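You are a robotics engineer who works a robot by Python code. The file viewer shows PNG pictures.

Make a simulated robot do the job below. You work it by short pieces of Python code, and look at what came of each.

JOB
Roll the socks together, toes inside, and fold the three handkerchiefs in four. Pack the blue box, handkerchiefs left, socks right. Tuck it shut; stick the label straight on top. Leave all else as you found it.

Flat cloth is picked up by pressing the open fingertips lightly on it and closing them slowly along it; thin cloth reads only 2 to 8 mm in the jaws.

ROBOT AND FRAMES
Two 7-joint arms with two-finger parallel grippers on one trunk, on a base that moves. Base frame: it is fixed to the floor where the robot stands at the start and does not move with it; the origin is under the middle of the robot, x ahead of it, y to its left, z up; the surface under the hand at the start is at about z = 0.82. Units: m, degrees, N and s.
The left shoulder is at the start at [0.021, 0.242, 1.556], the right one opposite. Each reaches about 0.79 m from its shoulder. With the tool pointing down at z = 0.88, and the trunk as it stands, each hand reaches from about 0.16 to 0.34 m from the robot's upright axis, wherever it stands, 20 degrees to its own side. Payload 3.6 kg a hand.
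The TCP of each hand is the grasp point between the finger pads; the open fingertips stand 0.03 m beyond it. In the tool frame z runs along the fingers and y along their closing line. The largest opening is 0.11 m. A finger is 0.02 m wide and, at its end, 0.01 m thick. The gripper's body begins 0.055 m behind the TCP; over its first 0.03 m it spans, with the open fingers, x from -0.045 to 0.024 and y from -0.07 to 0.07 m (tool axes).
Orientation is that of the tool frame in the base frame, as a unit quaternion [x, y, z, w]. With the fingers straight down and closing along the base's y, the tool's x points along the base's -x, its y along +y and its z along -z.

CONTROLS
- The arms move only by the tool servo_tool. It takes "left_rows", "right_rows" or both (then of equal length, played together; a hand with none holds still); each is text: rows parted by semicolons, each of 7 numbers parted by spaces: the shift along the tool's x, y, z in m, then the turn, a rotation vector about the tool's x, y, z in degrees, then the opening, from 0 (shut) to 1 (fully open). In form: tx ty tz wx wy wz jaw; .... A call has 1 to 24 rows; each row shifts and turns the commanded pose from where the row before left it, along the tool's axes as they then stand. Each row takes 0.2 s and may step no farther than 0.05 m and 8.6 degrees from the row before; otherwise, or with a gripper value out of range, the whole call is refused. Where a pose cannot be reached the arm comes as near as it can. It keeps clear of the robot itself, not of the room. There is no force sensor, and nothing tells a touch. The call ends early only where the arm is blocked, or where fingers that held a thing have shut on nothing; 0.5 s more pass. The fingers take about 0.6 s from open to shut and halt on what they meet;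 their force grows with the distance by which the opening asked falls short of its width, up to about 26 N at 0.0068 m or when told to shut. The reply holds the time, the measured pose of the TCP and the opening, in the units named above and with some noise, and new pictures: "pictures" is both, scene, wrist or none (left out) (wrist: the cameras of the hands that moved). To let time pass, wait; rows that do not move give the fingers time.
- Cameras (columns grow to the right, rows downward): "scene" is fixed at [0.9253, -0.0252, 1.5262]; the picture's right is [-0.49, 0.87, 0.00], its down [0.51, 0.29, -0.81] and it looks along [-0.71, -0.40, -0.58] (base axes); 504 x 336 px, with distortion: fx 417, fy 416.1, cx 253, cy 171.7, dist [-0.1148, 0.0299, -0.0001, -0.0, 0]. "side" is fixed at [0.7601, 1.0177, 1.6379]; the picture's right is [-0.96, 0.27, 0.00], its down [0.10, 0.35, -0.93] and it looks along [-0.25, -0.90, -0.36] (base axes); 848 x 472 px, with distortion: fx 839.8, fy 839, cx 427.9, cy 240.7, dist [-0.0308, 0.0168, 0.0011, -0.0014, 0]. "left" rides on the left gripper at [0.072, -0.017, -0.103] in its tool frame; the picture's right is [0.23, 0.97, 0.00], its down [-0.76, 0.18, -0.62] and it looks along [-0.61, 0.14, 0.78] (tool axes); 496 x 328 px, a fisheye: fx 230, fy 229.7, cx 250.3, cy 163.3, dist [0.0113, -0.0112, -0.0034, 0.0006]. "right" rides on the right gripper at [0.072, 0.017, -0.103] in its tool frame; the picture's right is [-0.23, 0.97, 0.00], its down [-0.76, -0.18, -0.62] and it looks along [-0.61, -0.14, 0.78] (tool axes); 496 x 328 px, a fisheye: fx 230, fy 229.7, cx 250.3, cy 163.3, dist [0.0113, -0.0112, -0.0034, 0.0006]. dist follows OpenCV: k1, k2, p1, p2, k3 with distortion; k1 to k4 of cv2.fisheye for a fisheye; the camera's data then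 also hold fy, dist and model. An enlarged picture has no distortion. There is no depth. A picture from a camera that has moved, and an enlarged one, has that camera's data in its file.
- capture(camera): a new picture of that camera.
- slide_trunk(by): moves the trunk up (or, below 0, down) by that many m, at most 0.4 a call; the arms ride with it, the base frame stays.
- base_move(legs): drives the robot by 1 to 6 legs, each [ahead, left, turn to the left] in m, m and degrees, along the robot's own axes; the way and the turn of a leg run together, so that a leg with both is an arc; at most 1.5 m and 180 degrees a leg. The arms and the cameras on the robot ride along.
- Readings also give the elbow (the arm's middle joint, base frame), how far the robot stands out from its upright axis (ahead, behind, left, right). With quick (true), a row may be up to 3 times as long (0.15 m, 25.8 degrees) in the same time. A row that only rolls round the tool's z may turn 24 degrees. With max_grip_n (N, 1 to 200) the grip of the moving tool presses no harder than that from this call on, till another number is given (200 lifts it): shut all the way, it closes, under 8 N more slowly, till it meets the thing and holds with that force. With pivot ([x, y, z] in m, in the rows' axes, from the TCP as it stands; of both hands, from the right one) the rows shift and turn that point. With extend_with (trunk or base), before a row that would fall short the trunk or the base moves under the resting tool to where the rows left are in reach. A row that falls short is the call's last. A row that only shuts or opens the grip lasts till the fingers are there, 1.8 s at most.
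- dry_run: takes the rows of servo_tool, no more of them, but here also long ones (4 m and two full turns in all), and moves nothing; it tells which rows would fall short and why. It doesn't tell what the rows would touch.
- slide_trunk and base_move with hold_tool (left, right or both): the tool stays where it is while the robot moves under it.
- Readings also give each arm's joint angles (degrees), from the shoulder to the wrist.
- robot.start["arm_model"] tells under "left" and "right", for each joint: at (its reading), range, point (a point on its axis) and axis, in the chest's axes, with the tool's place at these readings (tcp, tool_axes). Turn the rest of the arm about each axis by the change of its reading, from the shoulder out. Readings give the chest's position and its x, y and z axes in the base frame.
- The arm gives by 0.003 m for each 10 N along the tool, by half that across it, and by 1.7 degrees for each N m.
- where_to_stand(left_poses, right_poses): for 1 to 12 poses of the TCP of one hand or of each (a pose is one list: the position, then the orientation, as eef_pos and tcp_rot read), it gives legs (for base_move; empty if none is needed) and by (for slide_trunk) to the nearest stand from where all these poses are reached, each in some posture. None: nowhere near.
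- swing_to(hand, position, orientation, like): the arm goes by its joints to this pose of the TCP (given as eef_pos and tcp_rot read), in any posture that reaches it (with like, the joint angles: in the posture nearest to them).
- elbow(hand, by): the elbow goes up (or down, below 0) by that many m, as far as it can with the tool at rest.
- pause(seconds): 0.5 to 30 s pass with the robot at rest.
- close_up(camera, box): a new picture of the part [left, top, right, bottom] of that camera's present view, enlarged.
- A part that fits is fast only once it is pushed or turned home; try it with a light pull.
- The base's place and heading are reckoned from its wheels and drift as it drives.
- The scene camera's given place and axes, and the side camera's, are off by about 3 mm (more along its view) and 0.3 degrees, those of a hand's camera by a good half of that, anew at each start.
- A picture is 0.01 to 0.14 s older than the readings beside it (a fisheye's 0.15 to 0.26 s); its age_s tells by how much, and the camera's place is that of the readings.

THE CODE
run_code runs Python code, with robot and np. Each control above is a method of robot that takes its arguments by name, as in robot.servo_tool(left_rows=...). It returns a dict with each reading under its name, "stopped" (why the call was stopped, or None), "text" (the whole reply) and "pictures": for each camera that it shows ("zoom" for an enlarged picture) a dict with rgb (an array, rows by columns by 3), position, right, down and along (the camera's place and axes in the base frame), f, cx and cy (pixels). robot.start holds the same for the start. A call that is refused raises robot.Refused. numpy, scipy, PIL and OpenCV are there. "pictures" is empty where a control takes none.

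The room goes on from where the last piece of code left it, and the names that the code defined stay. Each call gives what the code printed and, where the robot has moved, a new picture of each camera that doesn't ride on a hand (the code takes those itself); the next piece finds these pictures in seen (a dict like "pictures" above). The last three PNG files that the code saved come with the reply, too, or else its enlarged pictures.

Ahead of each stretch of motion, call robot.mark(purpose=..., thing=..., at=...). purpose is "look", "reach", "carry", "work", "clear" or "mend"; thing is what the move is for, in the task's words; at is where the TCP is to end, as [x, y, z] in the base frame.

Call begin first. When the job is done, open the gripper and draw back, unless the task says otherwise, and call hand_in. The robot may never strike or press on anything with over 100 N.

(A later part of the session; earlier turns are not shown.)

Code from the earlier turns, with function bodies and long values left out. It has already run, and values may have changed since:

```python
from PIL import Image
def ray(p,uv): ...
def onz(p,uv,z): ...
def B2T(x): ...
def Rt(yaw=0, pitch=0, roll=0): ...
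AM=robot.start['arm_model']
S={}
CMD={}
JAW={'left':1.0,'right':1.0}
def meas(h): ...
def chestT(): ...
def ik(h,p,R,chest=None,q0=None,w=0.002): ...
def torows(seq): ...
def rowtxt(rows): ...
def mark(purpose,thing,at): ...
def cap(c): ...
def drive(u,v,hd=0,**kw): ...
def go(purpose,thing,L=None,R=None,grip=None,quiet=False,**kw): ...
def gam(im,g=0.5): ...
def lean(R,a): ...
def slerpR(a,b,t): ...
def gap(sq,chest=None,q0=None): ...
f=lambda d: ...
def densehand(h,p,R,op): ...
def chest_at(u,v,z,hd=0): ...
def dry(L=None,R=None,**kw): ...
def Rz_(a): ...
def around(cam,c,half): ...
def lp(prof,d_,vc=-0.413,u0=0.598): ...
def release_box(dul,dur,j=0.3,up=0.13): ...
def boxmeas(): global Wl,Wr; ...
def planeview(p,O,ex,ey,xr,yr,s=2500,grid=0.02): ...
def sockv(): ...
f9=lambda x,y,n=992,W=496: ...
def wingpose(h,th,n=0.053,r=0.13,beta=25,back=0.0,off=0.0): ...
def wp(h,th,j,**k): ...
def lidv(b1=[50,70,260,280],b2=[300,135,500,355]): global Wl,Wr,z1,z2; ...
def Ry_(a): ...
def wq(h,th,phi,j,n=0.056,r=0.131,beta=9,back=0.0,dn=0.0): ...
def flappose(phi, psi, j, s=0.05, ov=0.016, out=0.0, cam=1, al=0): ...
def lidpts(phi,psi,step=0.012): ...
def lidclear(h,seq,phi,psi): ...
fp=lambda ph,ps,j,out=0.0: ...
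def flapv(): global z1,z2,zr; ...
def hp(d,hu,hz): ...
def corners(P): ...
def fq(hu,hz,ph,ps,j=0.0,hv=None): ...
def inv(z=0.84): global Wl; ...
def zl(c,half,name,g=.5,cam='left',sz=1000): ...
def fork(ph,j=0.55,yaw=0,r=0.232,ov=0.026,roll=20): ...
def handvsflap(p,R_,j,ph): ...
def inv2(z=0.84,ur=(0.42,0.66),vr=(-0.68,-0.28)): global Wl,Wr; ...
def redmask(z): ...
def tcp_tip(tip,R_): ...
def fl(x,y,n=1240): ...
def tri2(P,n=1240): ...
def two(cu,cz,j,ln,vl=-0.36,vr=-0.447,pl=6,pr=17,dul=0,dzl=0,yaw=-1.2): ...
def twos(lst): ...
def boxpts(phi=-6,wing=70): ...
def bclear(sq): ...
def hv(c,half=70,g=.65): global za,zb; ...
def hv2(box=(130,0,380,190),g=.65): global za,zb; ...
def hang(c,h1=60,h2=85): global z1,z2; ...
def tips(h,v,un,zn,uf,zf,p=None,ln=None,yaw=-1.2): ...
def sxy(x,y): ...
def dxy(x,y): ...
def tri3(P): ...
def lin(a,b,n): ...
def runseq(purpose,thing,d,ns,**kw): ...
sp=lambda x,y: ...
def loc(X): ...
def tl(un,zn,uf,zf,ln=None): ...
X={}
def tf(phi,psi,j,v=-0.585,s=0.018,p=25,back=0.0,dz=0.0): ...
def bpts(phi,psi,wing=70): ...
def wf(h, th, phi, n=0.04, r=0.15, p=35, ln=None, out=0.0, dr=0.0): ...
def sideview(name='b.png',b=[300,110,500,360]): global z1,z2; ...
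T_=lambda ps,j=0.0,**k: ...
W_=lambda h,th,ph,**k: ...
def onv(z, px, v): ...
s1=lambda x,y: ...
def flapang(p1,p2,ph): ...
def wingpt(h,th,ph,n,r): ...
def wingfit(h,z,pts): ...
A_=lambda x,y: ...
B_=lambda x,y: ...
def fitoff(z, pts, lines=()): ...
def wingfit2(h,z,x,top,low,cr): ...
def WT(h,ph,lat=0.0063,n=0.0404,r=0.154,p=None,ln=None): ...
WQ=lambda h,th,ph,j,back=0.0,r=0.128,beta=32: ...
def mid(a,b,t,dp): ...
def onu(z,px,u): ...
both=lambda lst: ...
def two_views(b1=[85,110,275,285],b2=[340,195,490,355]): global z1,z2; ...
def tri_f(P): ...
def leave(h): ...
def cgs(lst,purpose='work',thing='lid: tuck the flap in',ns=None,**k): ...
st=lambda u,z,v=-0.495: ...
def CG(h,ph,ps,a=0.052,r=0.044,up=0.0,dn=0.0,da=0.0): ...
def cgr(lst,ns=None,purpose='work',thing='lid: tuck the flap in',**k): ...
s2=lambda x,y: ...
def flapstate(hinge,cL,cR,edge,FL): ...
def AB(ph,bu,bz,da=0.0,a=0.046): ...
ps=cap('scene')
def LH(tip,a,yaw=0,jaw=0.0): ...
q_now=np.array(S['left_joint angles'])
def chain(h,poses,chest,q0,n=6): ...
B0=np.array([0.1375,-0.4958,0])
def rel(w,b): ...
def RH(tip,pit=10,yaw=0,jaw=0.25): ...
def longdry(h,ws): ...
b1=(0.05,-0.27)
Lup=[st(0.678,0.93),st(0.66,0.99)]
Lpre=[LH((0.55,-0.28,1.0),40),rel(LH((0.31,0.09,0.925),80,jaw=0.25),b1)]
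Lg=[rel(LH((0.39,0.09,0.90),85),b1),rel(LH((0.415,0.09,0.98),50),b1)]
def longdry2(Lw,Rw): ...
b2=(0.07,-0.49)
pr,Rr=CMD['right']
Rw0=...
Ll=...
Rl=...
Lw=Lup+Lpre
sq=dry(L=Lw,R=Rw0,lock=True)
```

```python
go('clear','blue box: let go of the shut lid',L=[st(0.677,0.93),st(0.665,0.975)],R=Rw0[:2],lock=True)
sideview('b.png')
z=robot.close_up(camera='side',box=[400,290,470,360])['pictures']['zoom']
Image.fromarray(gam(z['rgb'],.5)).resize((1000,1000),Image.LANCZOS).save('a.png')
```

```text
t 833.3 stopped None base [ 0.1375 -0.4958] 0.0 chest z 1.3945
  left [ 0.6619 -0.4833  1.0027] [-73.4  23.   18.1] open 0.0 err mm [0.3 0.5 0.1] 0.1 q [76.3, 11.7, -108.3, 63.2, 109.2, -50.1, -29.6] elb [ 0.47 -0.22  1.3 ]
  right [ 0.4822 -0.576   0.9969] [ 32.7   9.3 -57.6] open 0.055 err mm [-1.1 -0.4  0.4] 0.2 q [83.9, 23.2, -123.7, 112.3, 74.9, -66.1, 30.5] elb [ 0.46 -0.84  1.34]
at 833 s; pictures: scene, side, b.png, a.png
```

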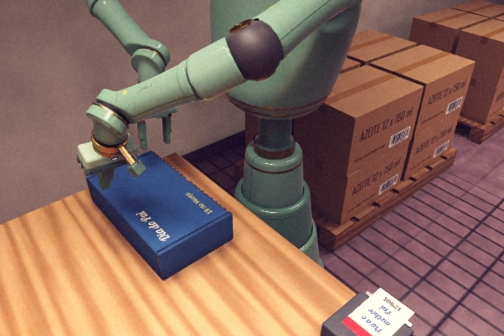

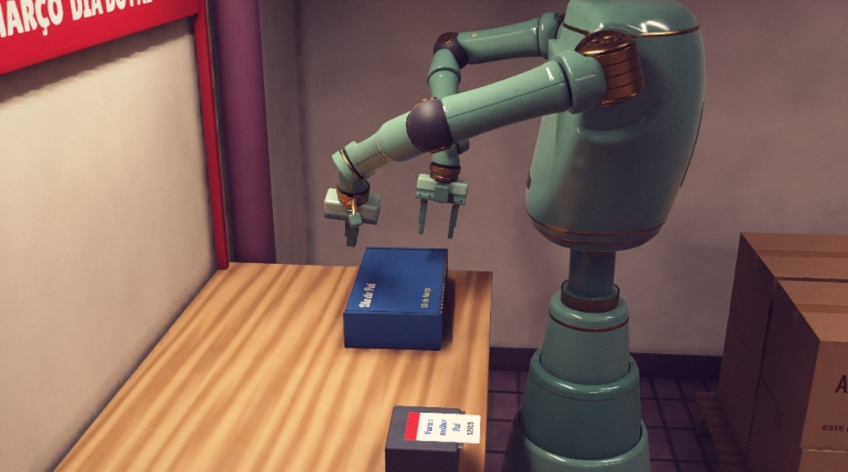

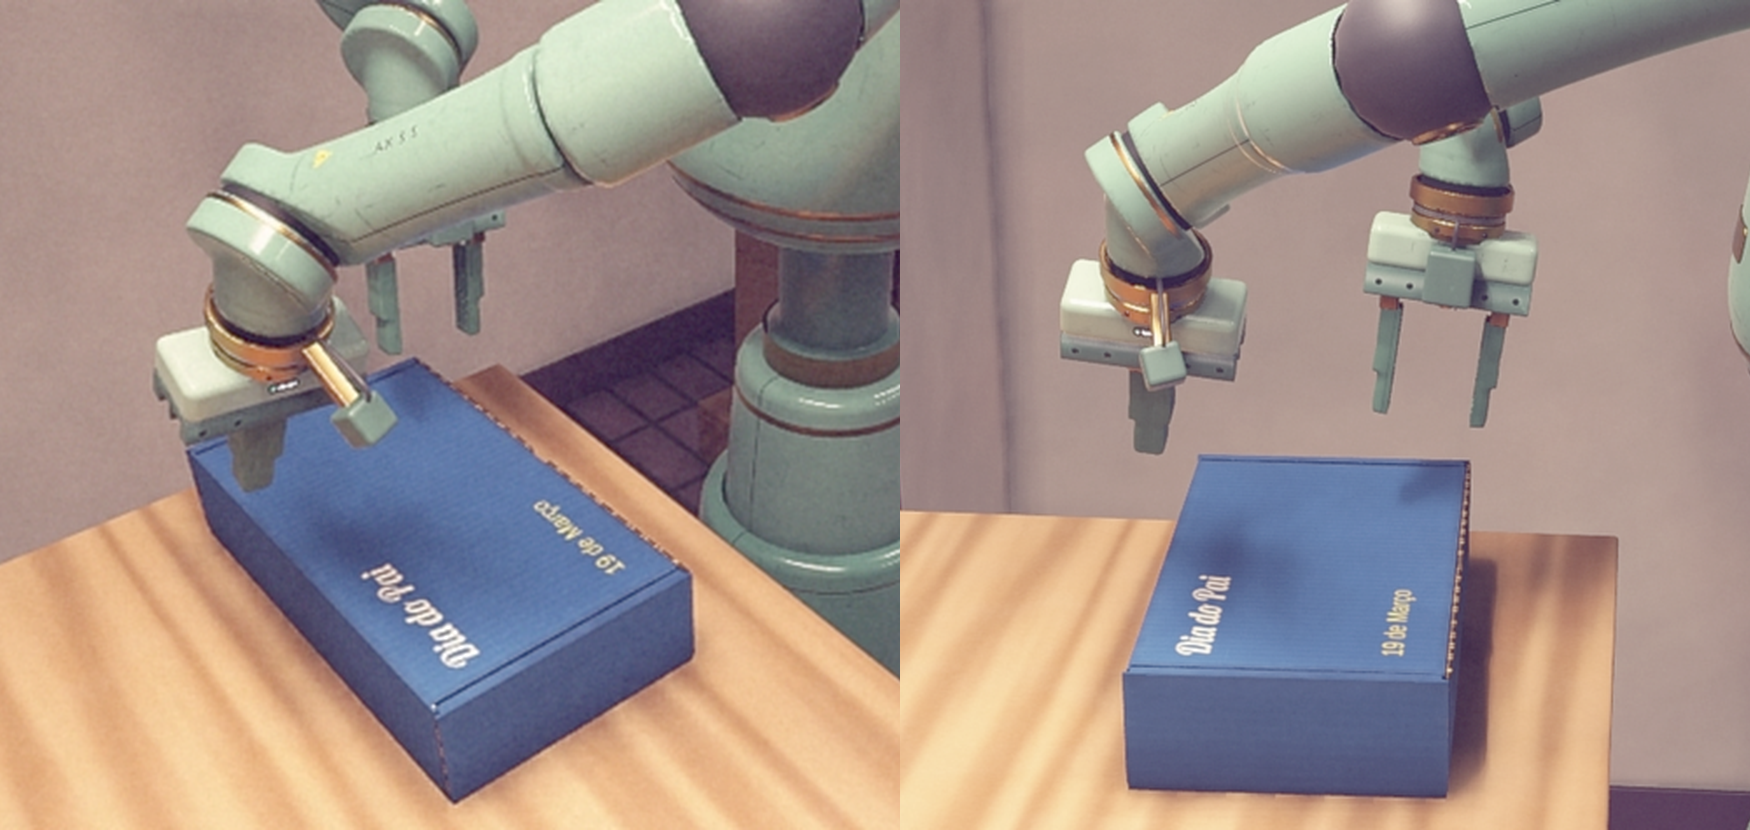

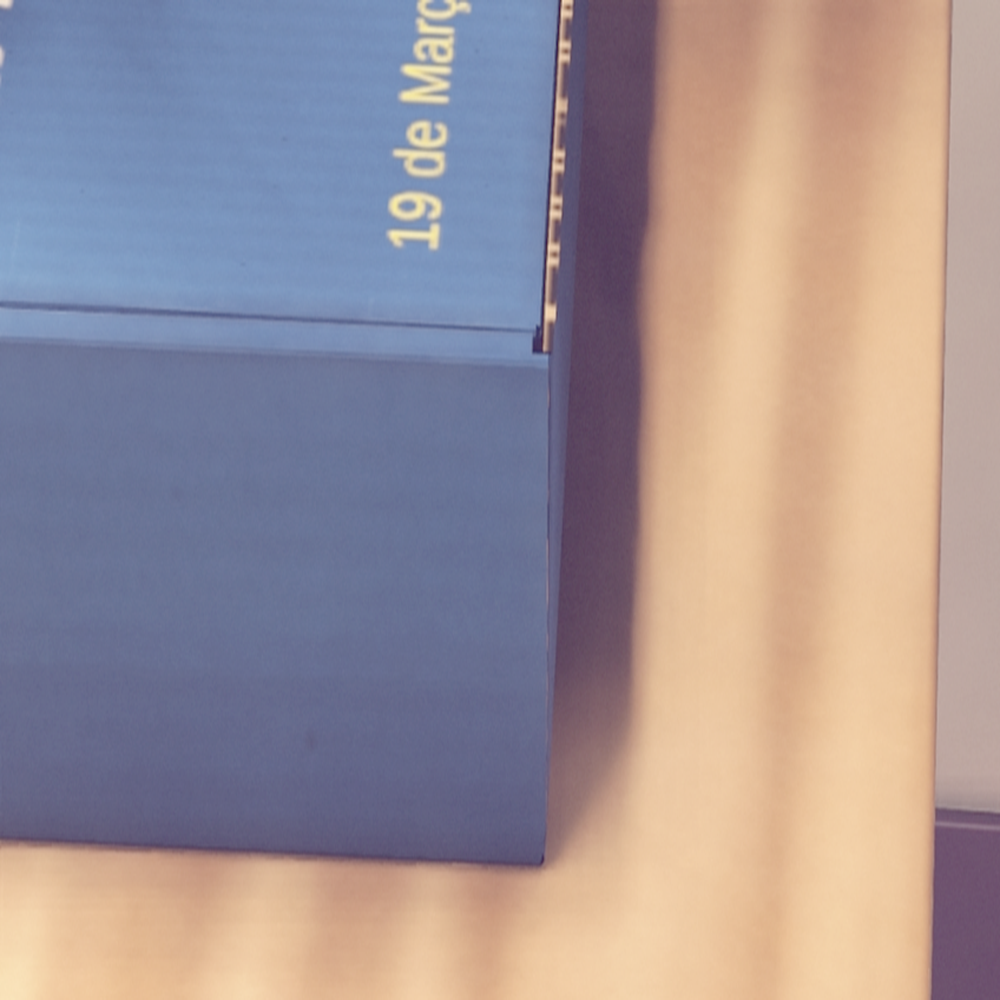

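```python
Wbox_side=robot.close_up(camera='side',box=[335,235,465,360])['pictures']['zoom'];Wbox_scene=robot.close_up(camera='scene',box=[80,140,245,290])['pictures']['zoom']
go('reach','label: bring the hand round to its free end',L=[LH((0.56,-0.30,0.99),38,jaw=0.1),Lpre[1]],R=Rw0[2:],lock=True)
mark('reach','label: drive to the dispenser',LH((0.31,0.09,0.925),80)[0])
drive(0.05,-0.27)
zl((0.39,0.09,0.90),70,'a.png',g=.7)
z2=robot.close_up(camera='side',box=[420,370,570,472])['pictures']['zoom']
Image.fromarray(gam(z2['rgb'],.6)).resize((z2['rgb'].shape[1]*2,z2['rgb'].shape[0]*2),Image.LANCZOS).save('b.png')
```

```text
t 836.5 stopped None base [ 0.1375 -0.4958] 0.0 chest z 1.3945
  left [ 0.3673 -0.1357  0.9305] [-0.2 80.2 90.1] open 0.027 err mm [-0.7  0.1  0.3] 0.3 q [24.5, 57.6, -120.1, 95.5, -35.8, -114.0, 94.5] elb [ 0.23 -0.    1.22]
  right [ 0.5639 -0.6602  1.0299] [ 0.8 10.   0.8] open 0.0294 err mm [-0.9 -0.2  0.4] 0.1 q [88.1, 34.6, -119.7, 105.6, 85.1, -68.5, 99.4] elb [ 0.44 -0.89  1.36]
t 838.8 stopped None base [ 0.0509 -0.2618] -0.2 chest z 1.3945
  left [0.2774 0.0964 0.9302] [ 0.2 80.2 90. ] open 0.027 err mm [0. 0. 0.] 0.0 q [24.4, 57.5, -119.9, 95.7, -35.5, -114.0, 94.4] elb [0.14 0.23 1.21]
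  right [ 0.4746 -0.4271  1.0304] [ 0.2 10.  -0. ] open 0.0294 err mm [0. 0. 0.] 0.0 q [88.1, 34.5, -119.7, 105.5, 85.1, -68.5, 99.3] elb [ 0.35 -0.66  1.36]
at 839 s; pictures: scene, side, a.png, b.png
```

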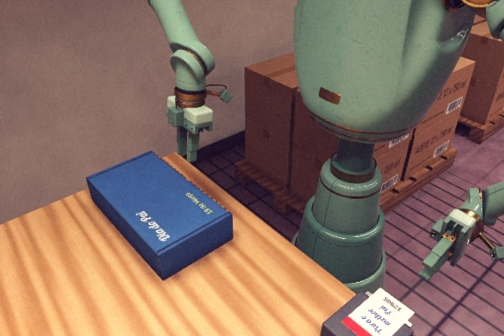

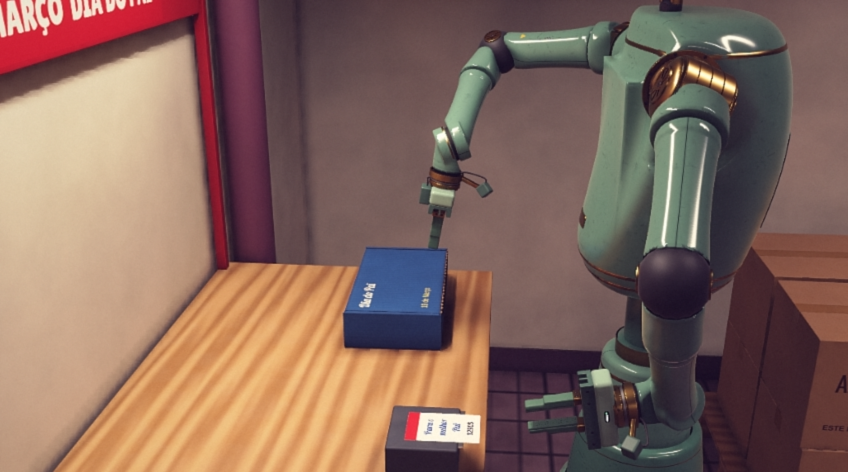

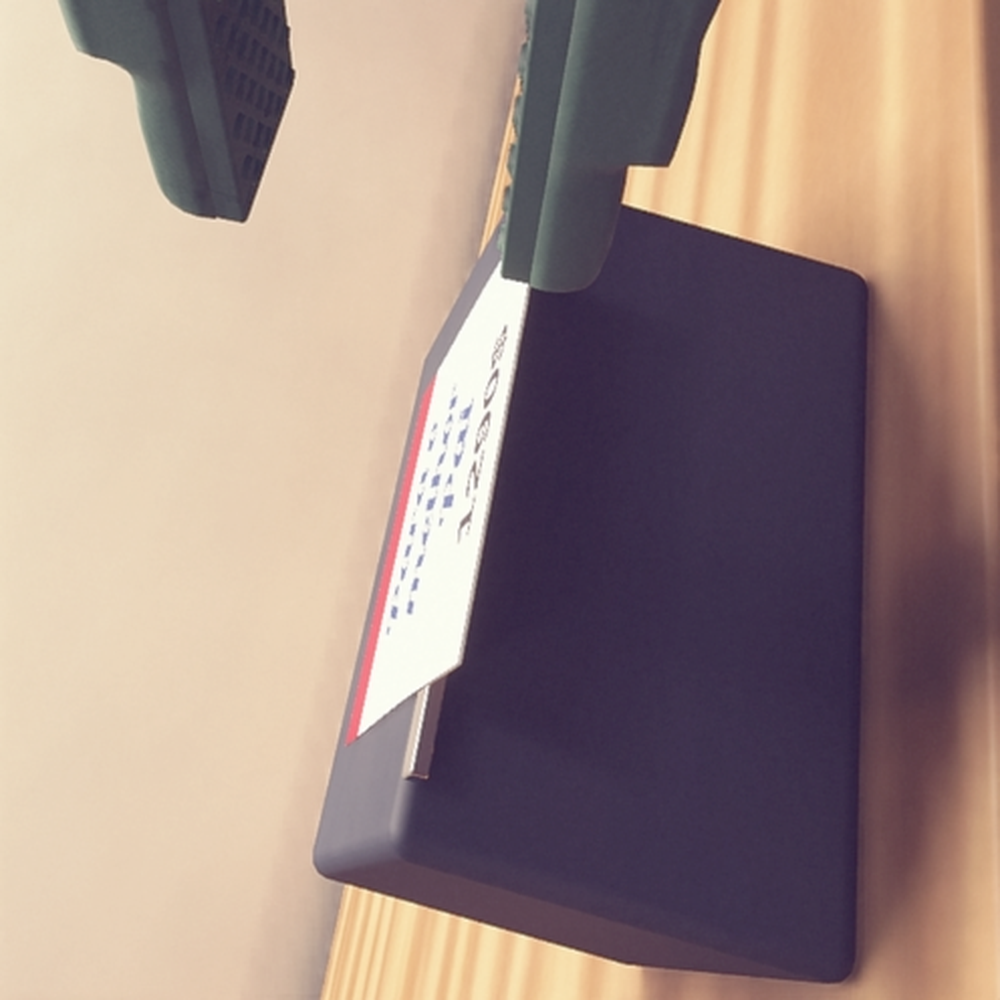

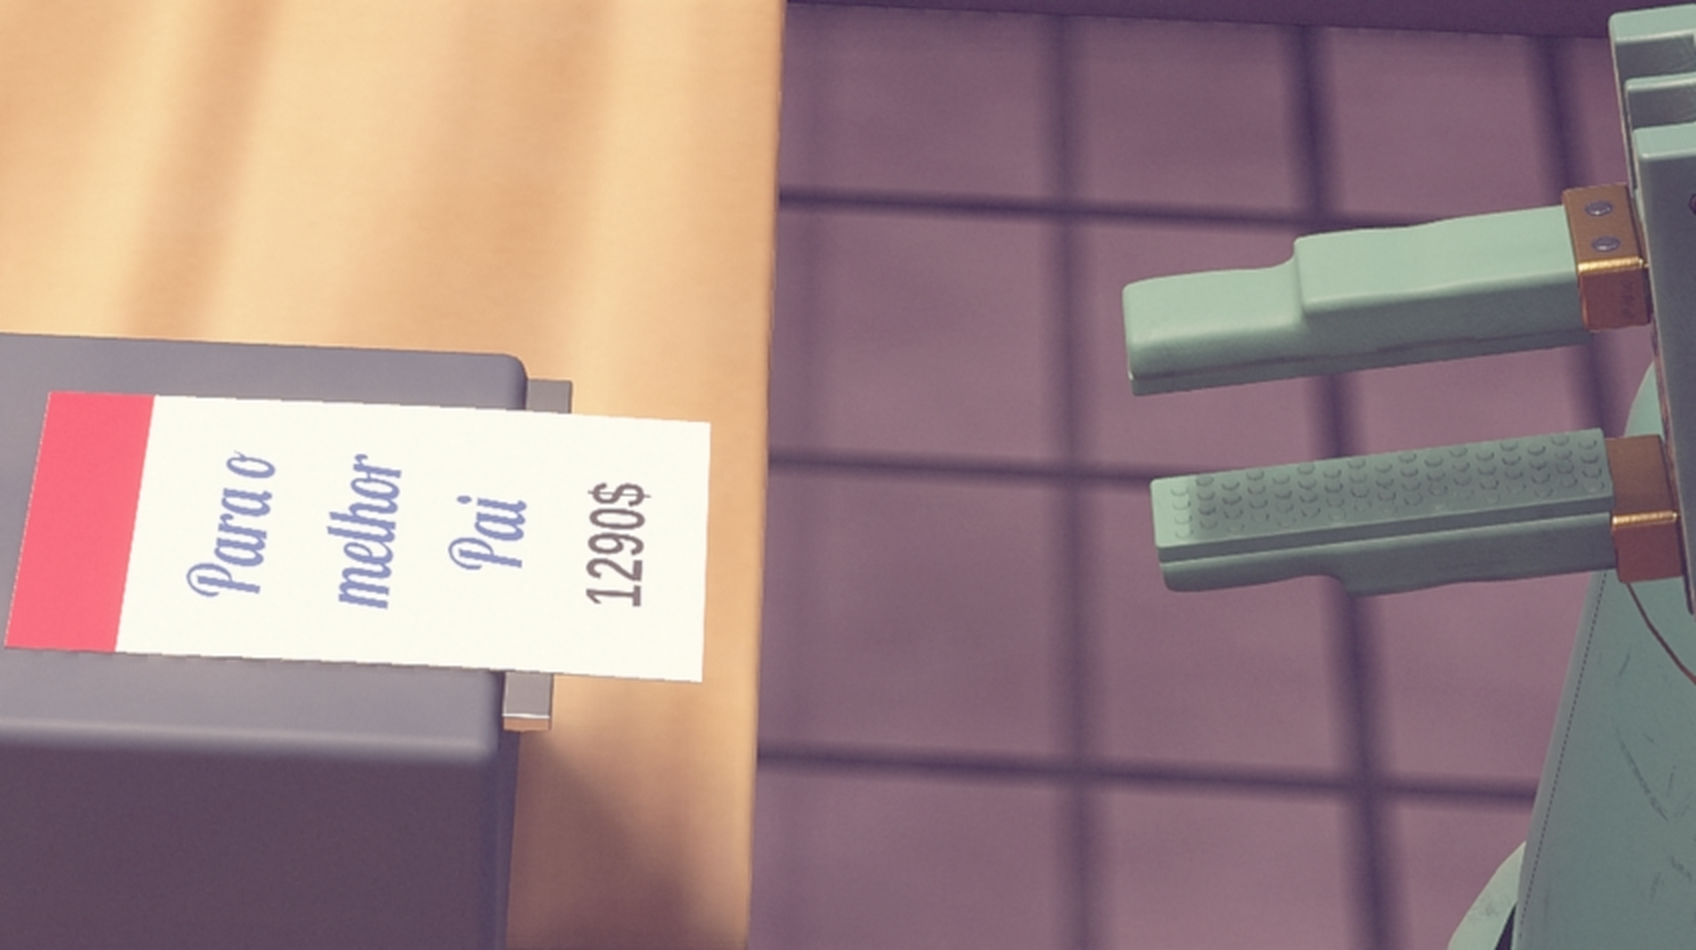

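```python
two_views([405,205,490,285],[510,380,600,445])
```

```text
at 839 s; pictures: a.png, b.png
```

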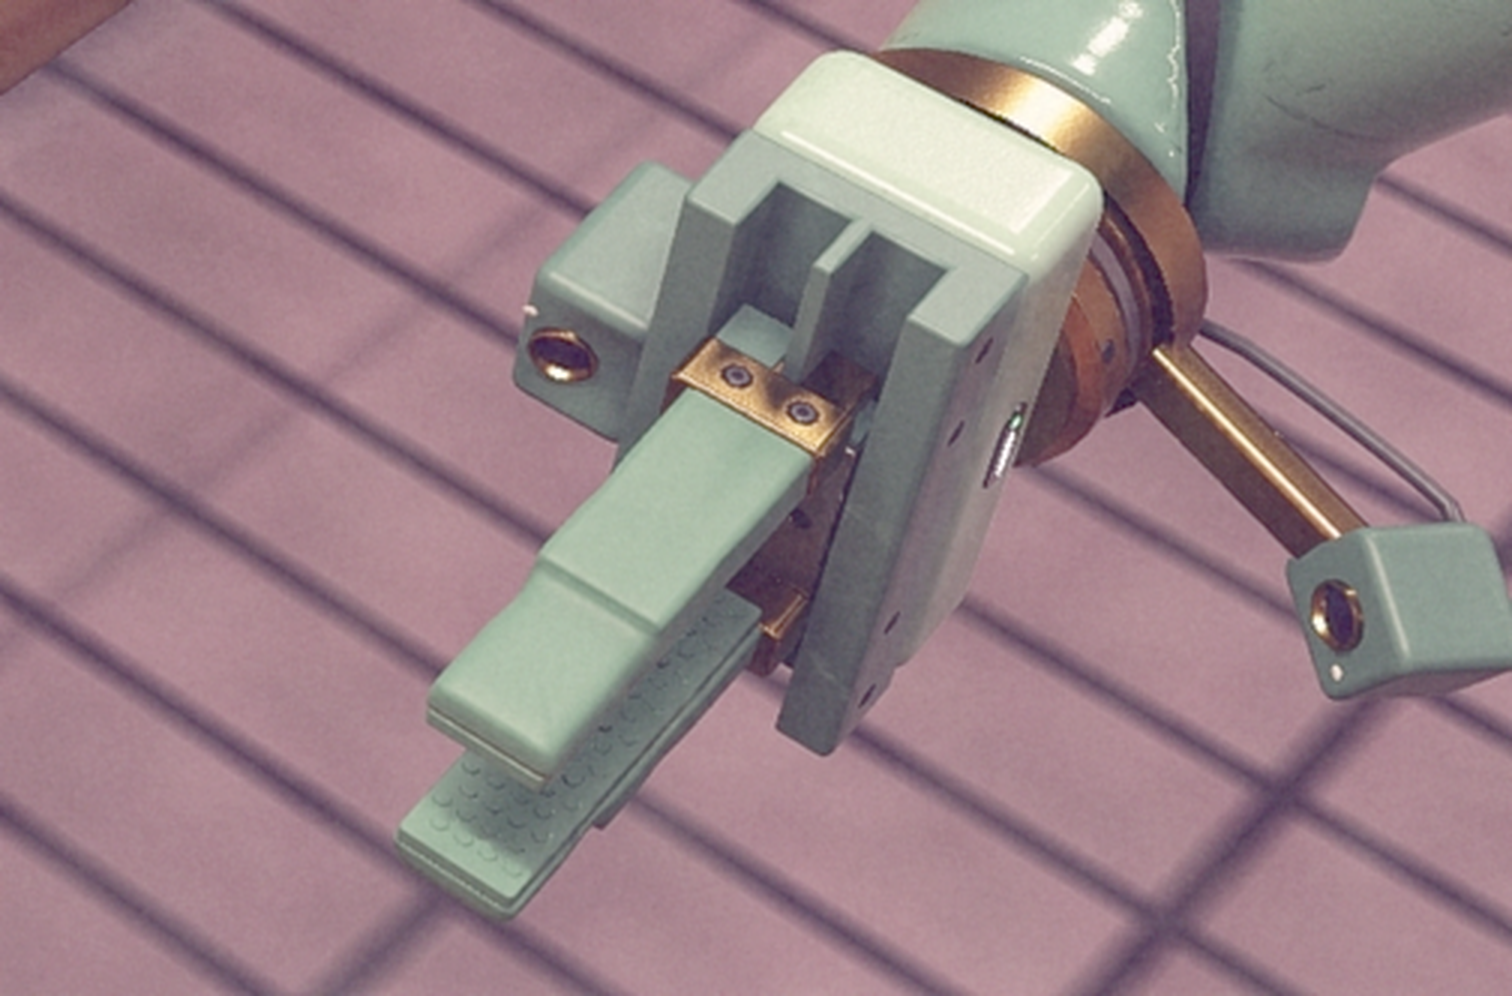

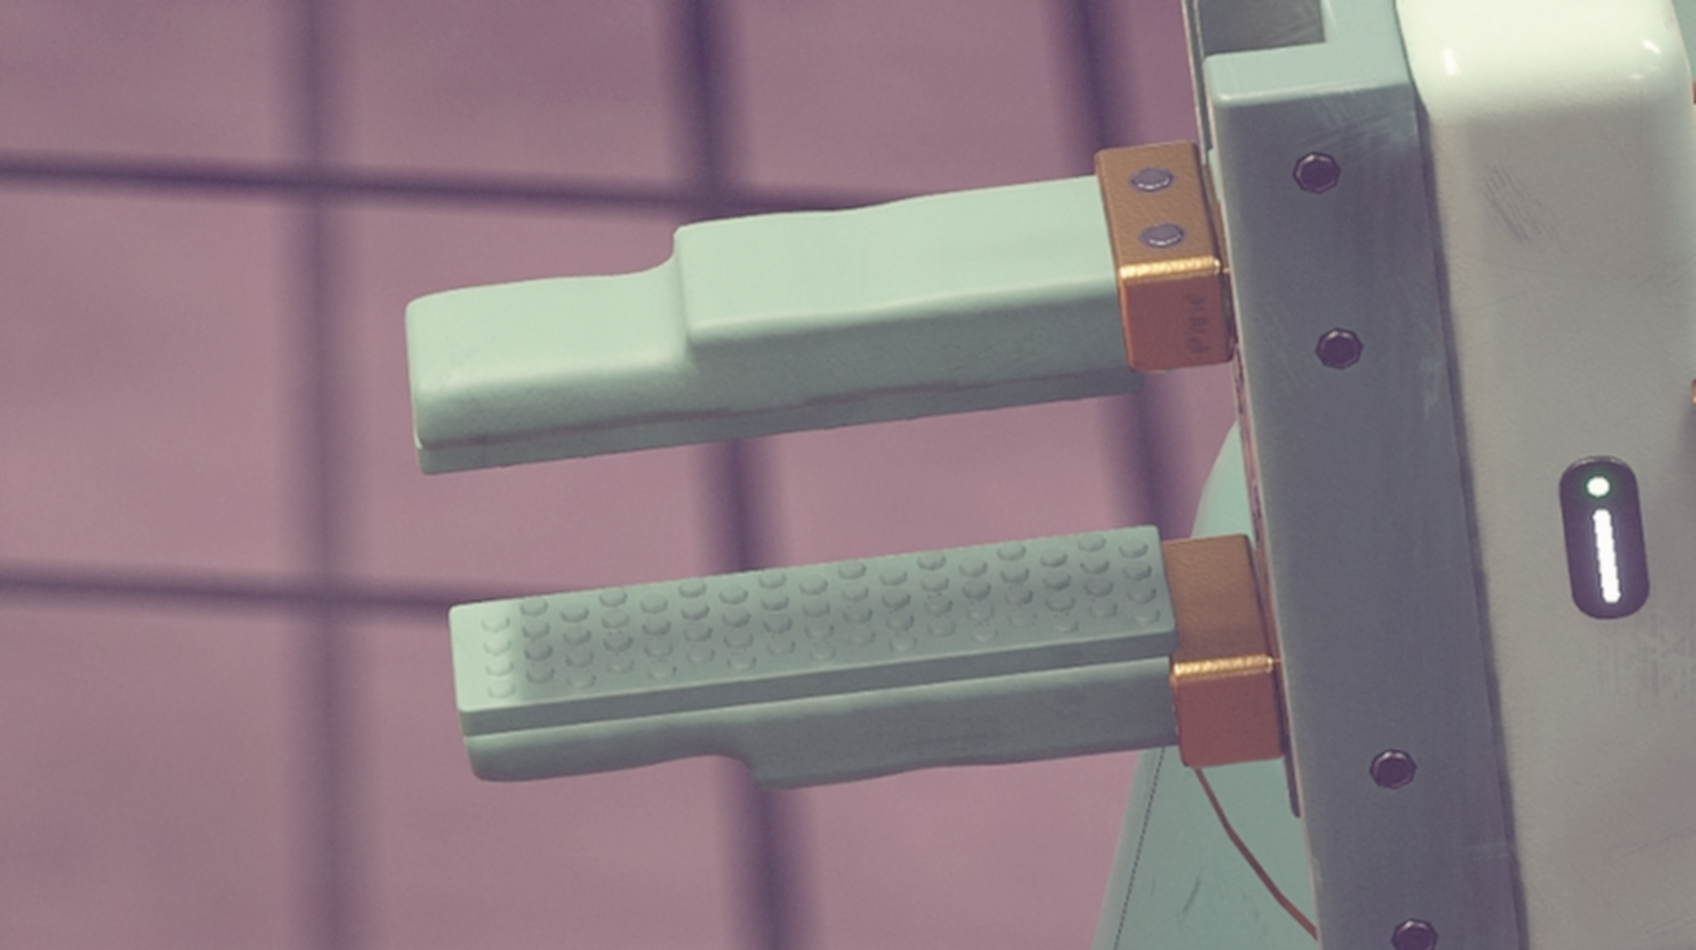

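```python
tri_f(dict(lo_r=((397,829),(449,607)),lo_l=((510,900),(460,711)),up_l=((544,794),(423,473)),lo_back_l=((760,607),(1174,633)),screw1=((737,376),(1151,180)),screw2=((803,412),(1162,236))))
p,R_=meas('left');op=S['left_opening']
told=lambda x,y,z:p+R_@np.array([x,y,z])
print(np.round(R_,3))
print('lo mid told',told(0,-op/2,0.03),'seen',(X['lo_r']+X['lo_l'])/2,'up_l told',told(0.01,op/2,0.03))
d=X['lo_l']-X['lo_back_l'];print(d,np.degrees(np.arctan2(d[1],d[0])),np.degrees(np.arctan2(d[2],d[0])))
zh=zl((0.39,0.09,0.90),70,None,g=.7)
print(zh['rgb'].shape)
def hp(z,x,y,sz=1000):
    H,W=z['rgb'].shape[:2];s=sz/W;return np.array([W-1-((x+.5)/s-.5),H-1-((y+.5)/s-.5)])
for k,px in dict(nl=(462,663),fl=(346,745),fr=(435,371),barl=(409,777)).items():
    r0=B2T(zh['position']);d=B2T(ray(zh,hp(zh,*px))[0]);print(k,np.round(r0,4),np.round(d,4))
```

```text
lo_r [0.2953 0.1033 0.9102] [0.0005, 0.0005]
lo_l [0.2948 0.1228 0.9103] [0.0004, 0.0004]
up_l [0.2999 0.1234 0.9395] [0.0003, 0.0003]
lo_back_l [0.2212 0.1212 0.9231] [0.0003, 0.0003]
screw1 [0.2253 0.1063 0.9677] [0.0, 0.0]
screw2 [0.2251 0.1173 0.9679] [0.0, 0.0]
[[-0.003  0.171  0.985]
 [ 1.     0.001  0.003]
 [-0.001  0.985 -0.171]]
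lo mid told [0.3046 0.0965 0.9118] seen [0.2951 0.113  0.9102] up_l told [0.3092 0.1065 0.9384]
[ 0.0736  0.0015 -0.0128] 1.1994812633193606 -9.87125022705301
(496, 496, 3)
nl [0.1733 0.1684 0.931 ] [ 0.9681 -0.1923 -0.1604]
fl [0.1733 0.1684 0.931 ] [ 0.9866 -0.1297 -0.0993]
fr [0.1733 0.1684 0.931 ] [ 0.9269 -0.3629 -0.0955]
barl [0.1733 0.1684 0.931 ] [ 0.9822 -0.122  -0.1428]
at 839 s; pictures: 1800_zoom.png
```

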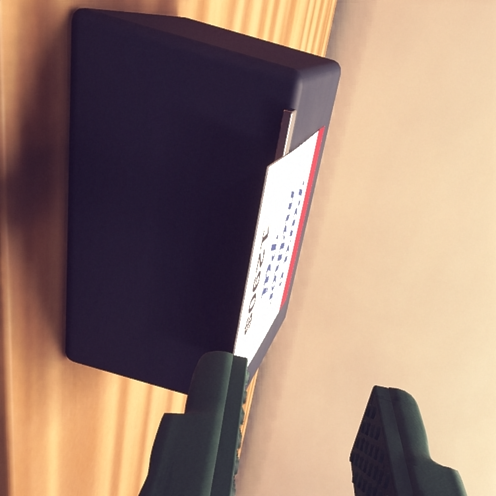

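```python
LY=-0.7
go('reach','label: fingers over and under its free end',L=[LH((0.355,0.0895,0.900),85,LY,0.21),LH((0.394,0.089,0.896),86,LY,0.19)],vmax=0.025)
zl((0.39,0.09,0.90),60,'a.png',g=.7)
z2=robot.close_up(camera='side',box=[430,395,530,460])['pictures']['zoom']
Image.fromarray(gam(z2['rgb'],.6)).resize((z2['rgb'].shape[1]*2,z2['rgb'].shape[0]*2),Image.LANCZOS).save('b.png')
```

```text
t 840.3 stopped None base [ 0.051  -0.2621] -0.2 chest z 1.394
  left [0.3646 0.0882 0.899 ] [-0.7 86.  89.9] open 0.021 err mm [ 0.5 -1.1  0.9] 0.1 q [29.1, 47.4, -117.3, 78.0, -35.6, -107.0, 98.3] elb [0.18 0.19 1.18]
  right [ 0.4753 -0.4287  1.0299] [ 0.9 10.   0.6] open 0.0294 err mm [ 0.7 -1.6 -0.5] 0.1 q [88.2, 34.6, -119.7, 105.6, 85.2, -68.5, 99.3] elb [ 0.35 -0.66  1.36]
at 840 s; pictures: scene, side, a.png, b.png
```

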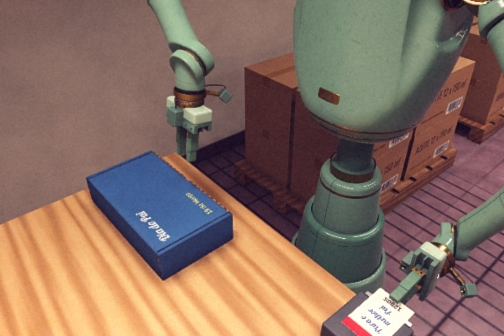

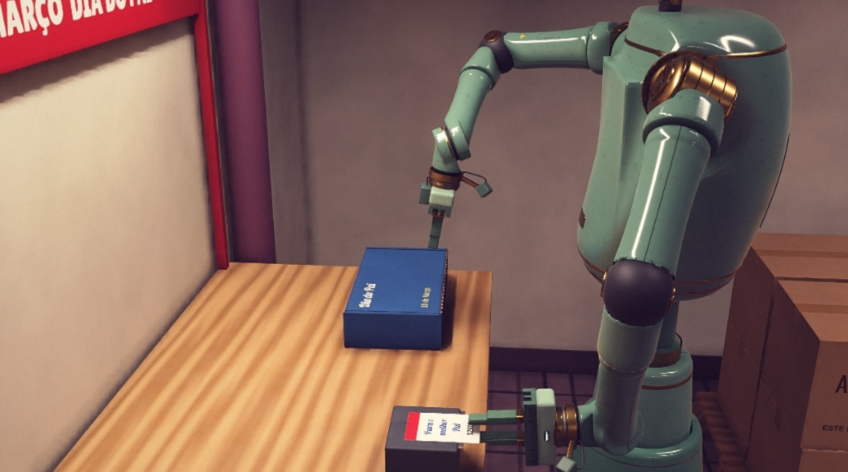

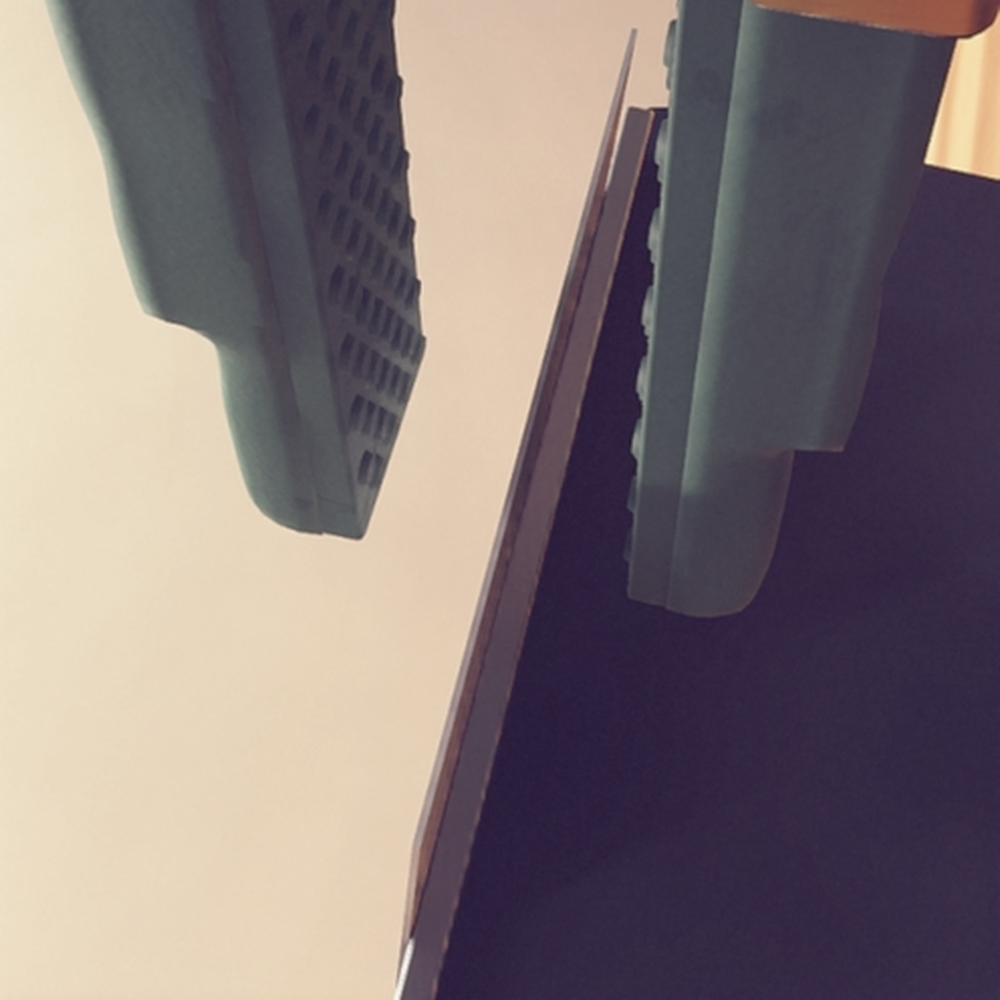

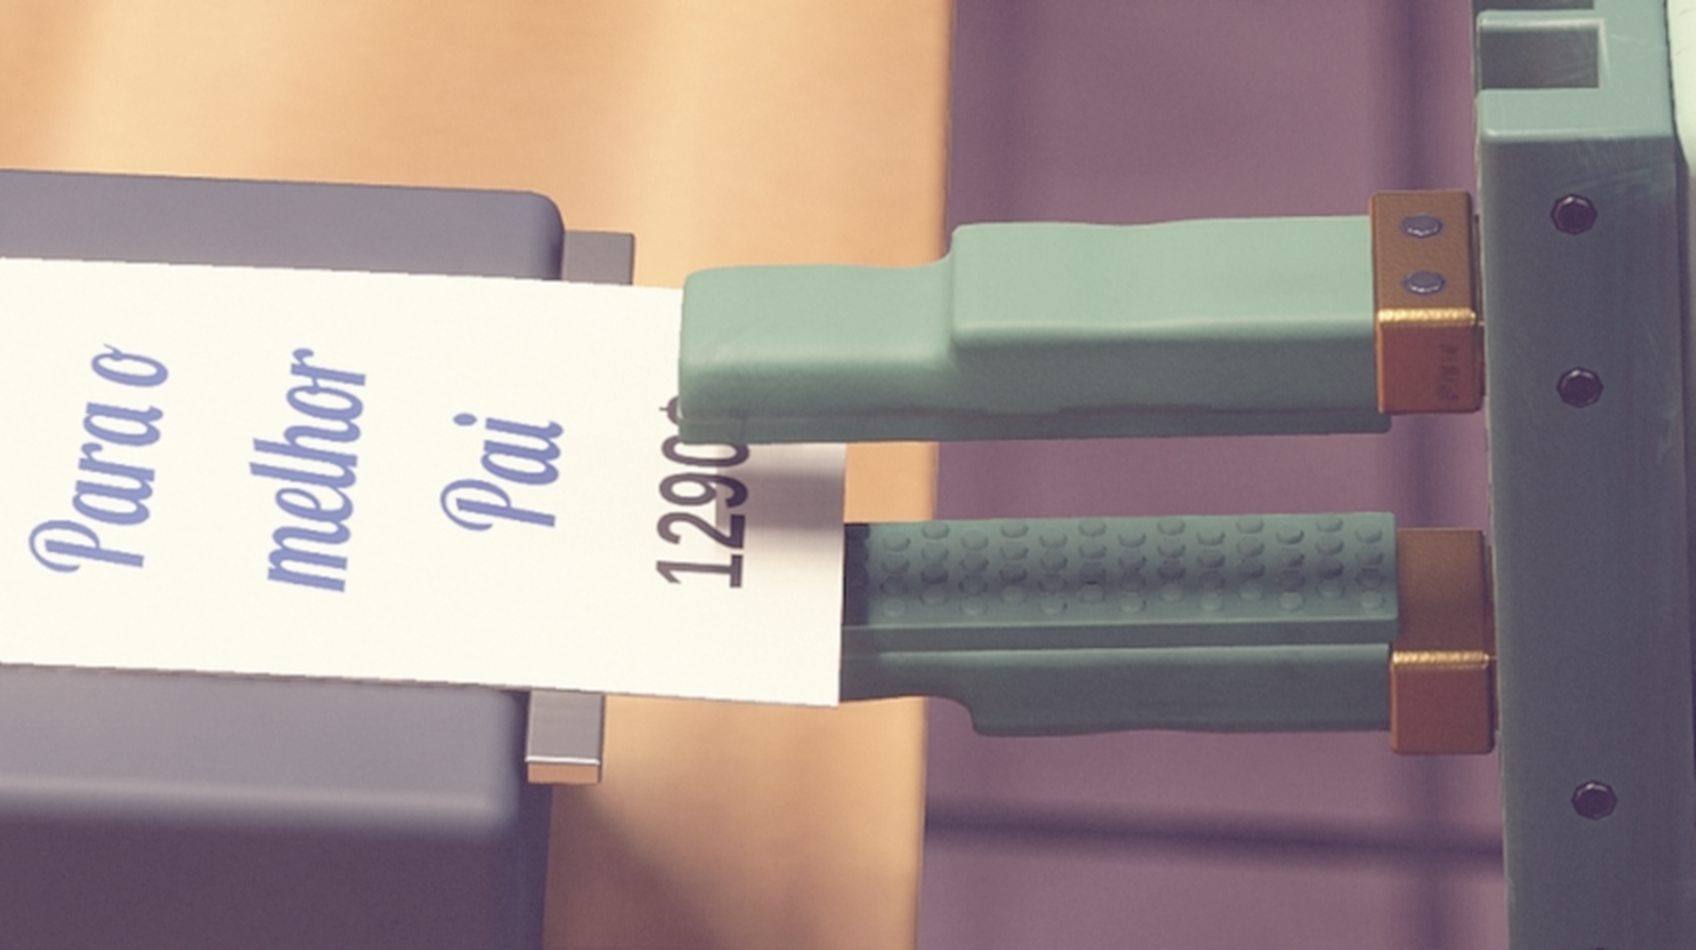

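```python
runseq('reach','label: pinch its free end',dict(left=[LH((0.394,0.089,0.897),86,LY,0.0),LH((0.394,0.089,0.897),86,LY,0.0)]),[3,1])
zl((0.39,0.09,0.90),60,'a.png',g=.7)
z2=robot.close_up(camera='side',box=[380,380,530,472])['pictures']['zoom']
Image.fromarray(gam(z2['rgb'],.6)).resize((z2['rgb'].shape[1]*2,z2['rgb'].shape[0]*2),Image.LANCZOS).save('b.png')
```

```text
t 841.9 stopped None base [ 0.051  -0.2622] -0.2 chest z 1.394
  left [0.3647 0.0874 0.9   ] [-0.7 86.4 89.7] open 0.0001 err mm [ 0.6 -2.   0.9] 0.5 q [28.9, 47.4, -117.1, 78.0, -35.7, -107.3, 98.5] elb [0.18 0.19 1.18]
  right [ 0.4752 -0.4291  1.0297] [ 0.9 10.   0.6] open 0.0294 err mm [ 0.6 -2.  -0.7] 0.1 q [88.2, 34.6, -119.7, 105.6, 85.2, -68.5, 99.2] elb [ 0.35 -0.66  1.36]
at 842 s; pictures: scene, side, a.png, b.png
```

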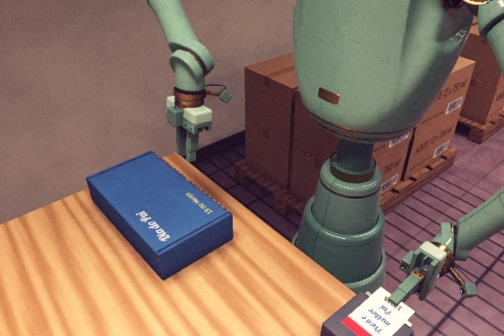

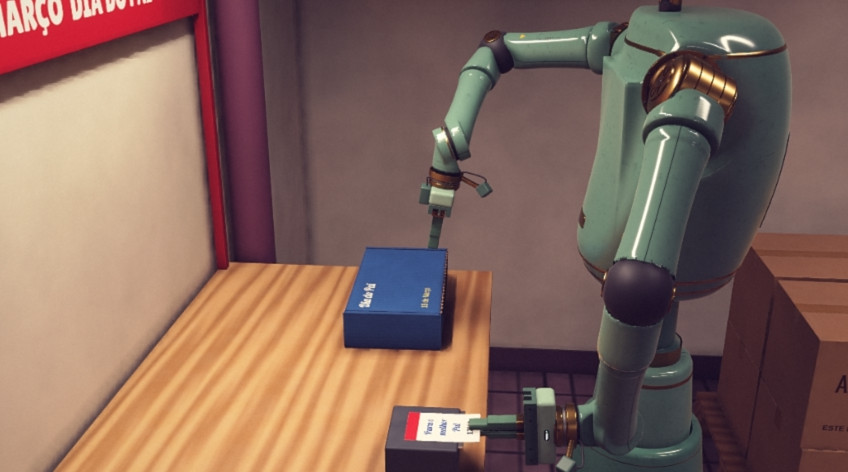

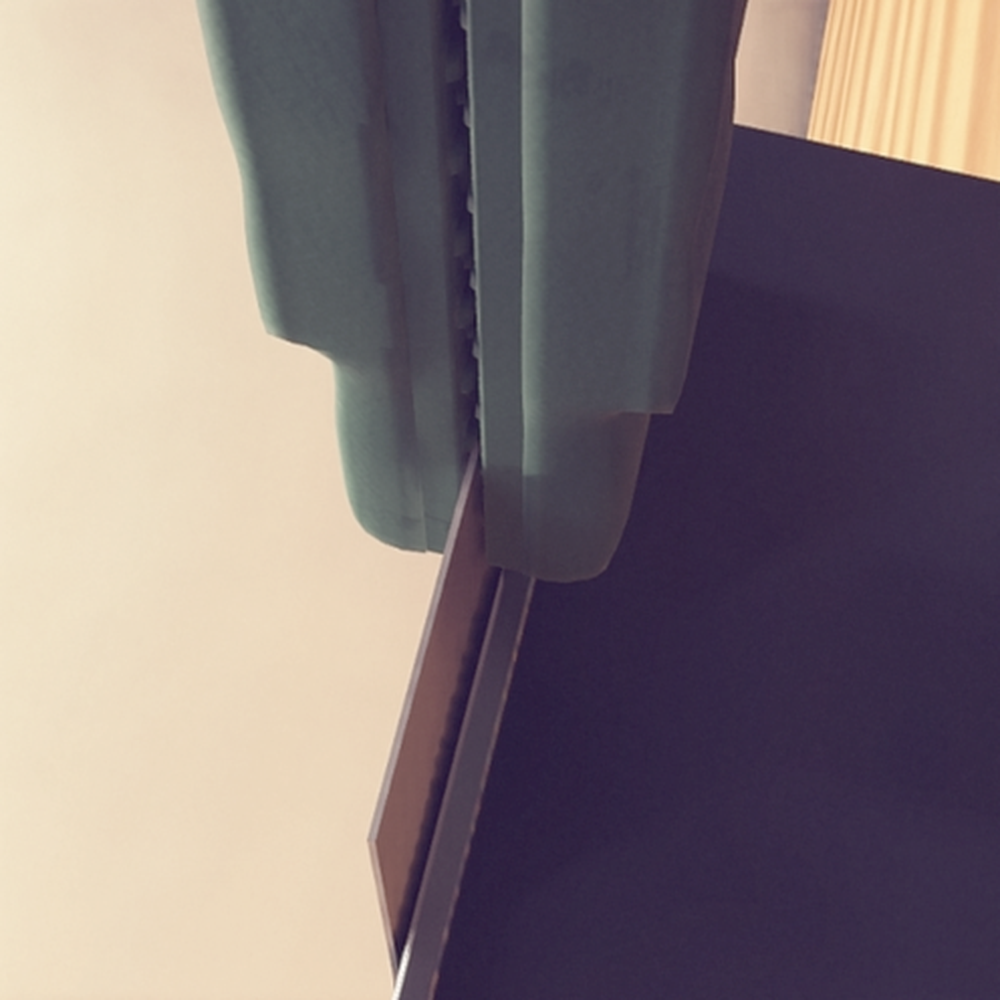

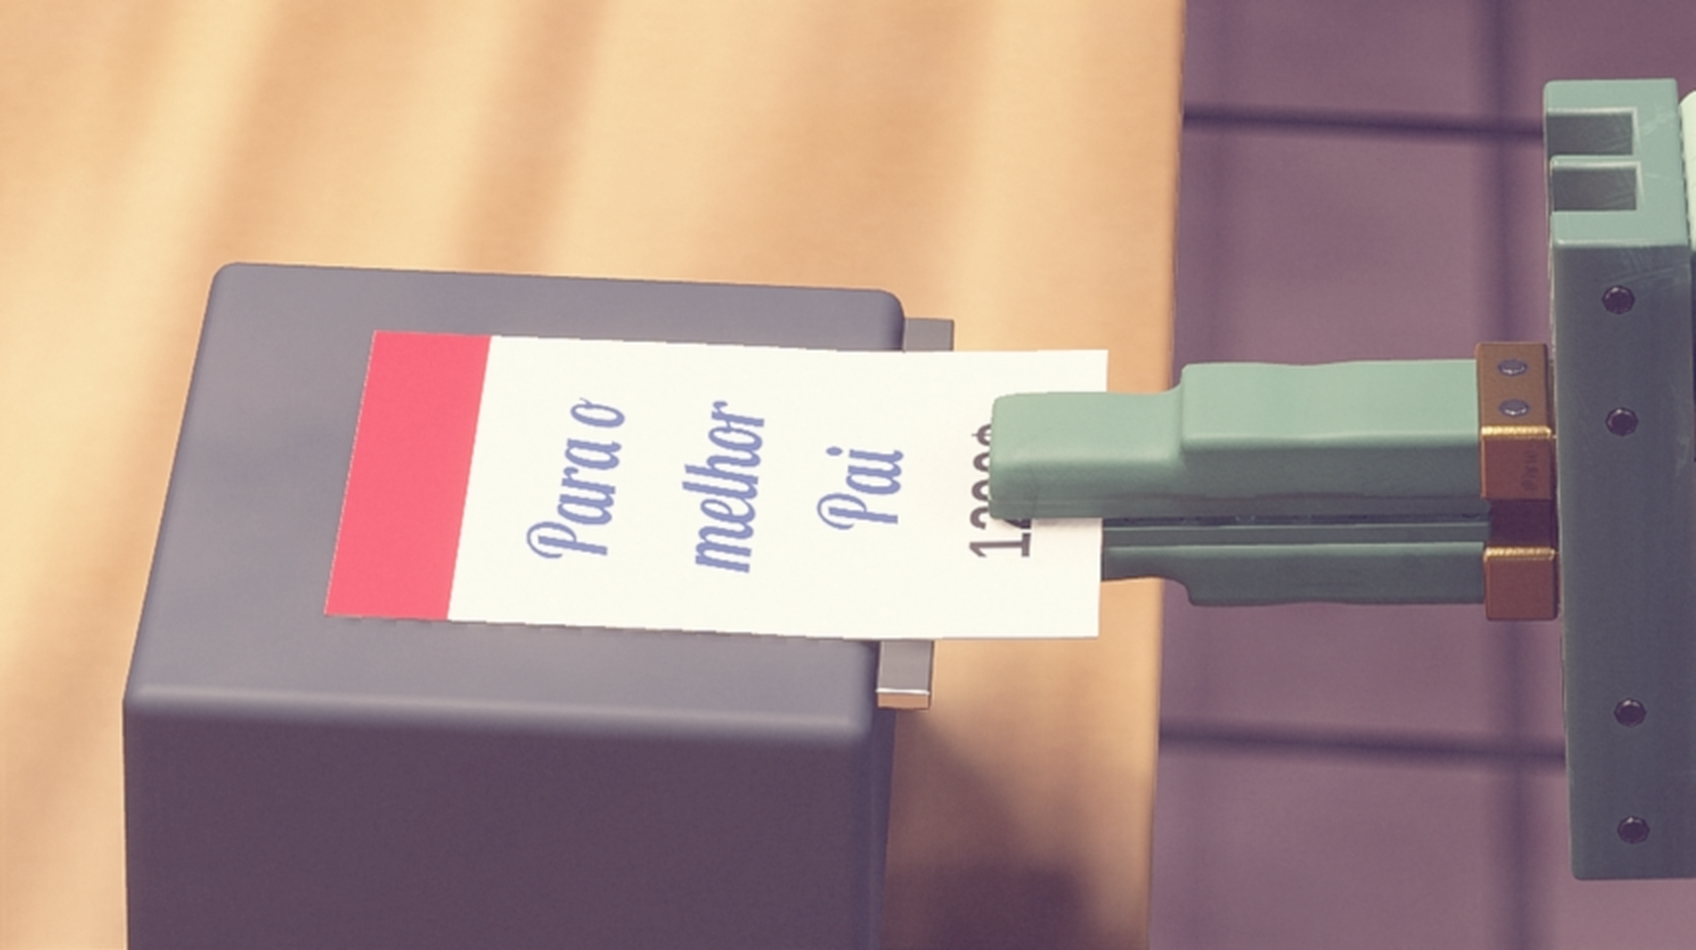

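```python
def labview(b=[380,360,530,472]):
    global z2
    z2=robot.close_up(camera='side',box=b)['pictures']['zoom']
    Image.fromarray(gam(z2['rgb'],.6)).resize((z2['rgb'].shape[1]*2,z2['rgb'].shape[0]*2),Image.LANCZOS).save('b.png')
runseq('work','label: peel it off the dispenser',dict(left=[LH((0.396,0.089,0.908),74,LY),LH((0.401,0.089,0.925),62,LY)]),[3,4])
zl((0.42,0.09,0.91),70,'a.png',g=.7);labview()
```

```text
t 843.8 stopped None base [ 0.051  -0.2621] -0.2 chest z 1.3954
  left [0.3749 0.0883 0.9396] [-0.9 62.  90. ] open 0.0001 err mm [ 0.4 -1.   0.5] 0.2 q [48.1, 63.4, -125.0, 107.4, -29.4, -77.7, 69.3] elb [0.19 0.25 1.27]
  right [ 0.4753 -0.4287  1.0298] [ 0.9 10.   0.6] open 0.0294 err mm [ 0.7 -1.6 -0.6] 0.1 q [88.0, 34.5, -119.7, 105.4, 85.0, -68.4, 99.2] elb [ 0.35 -0.66  1.36]
at 844 s; pictures: scene, side, a.png, b.png
```

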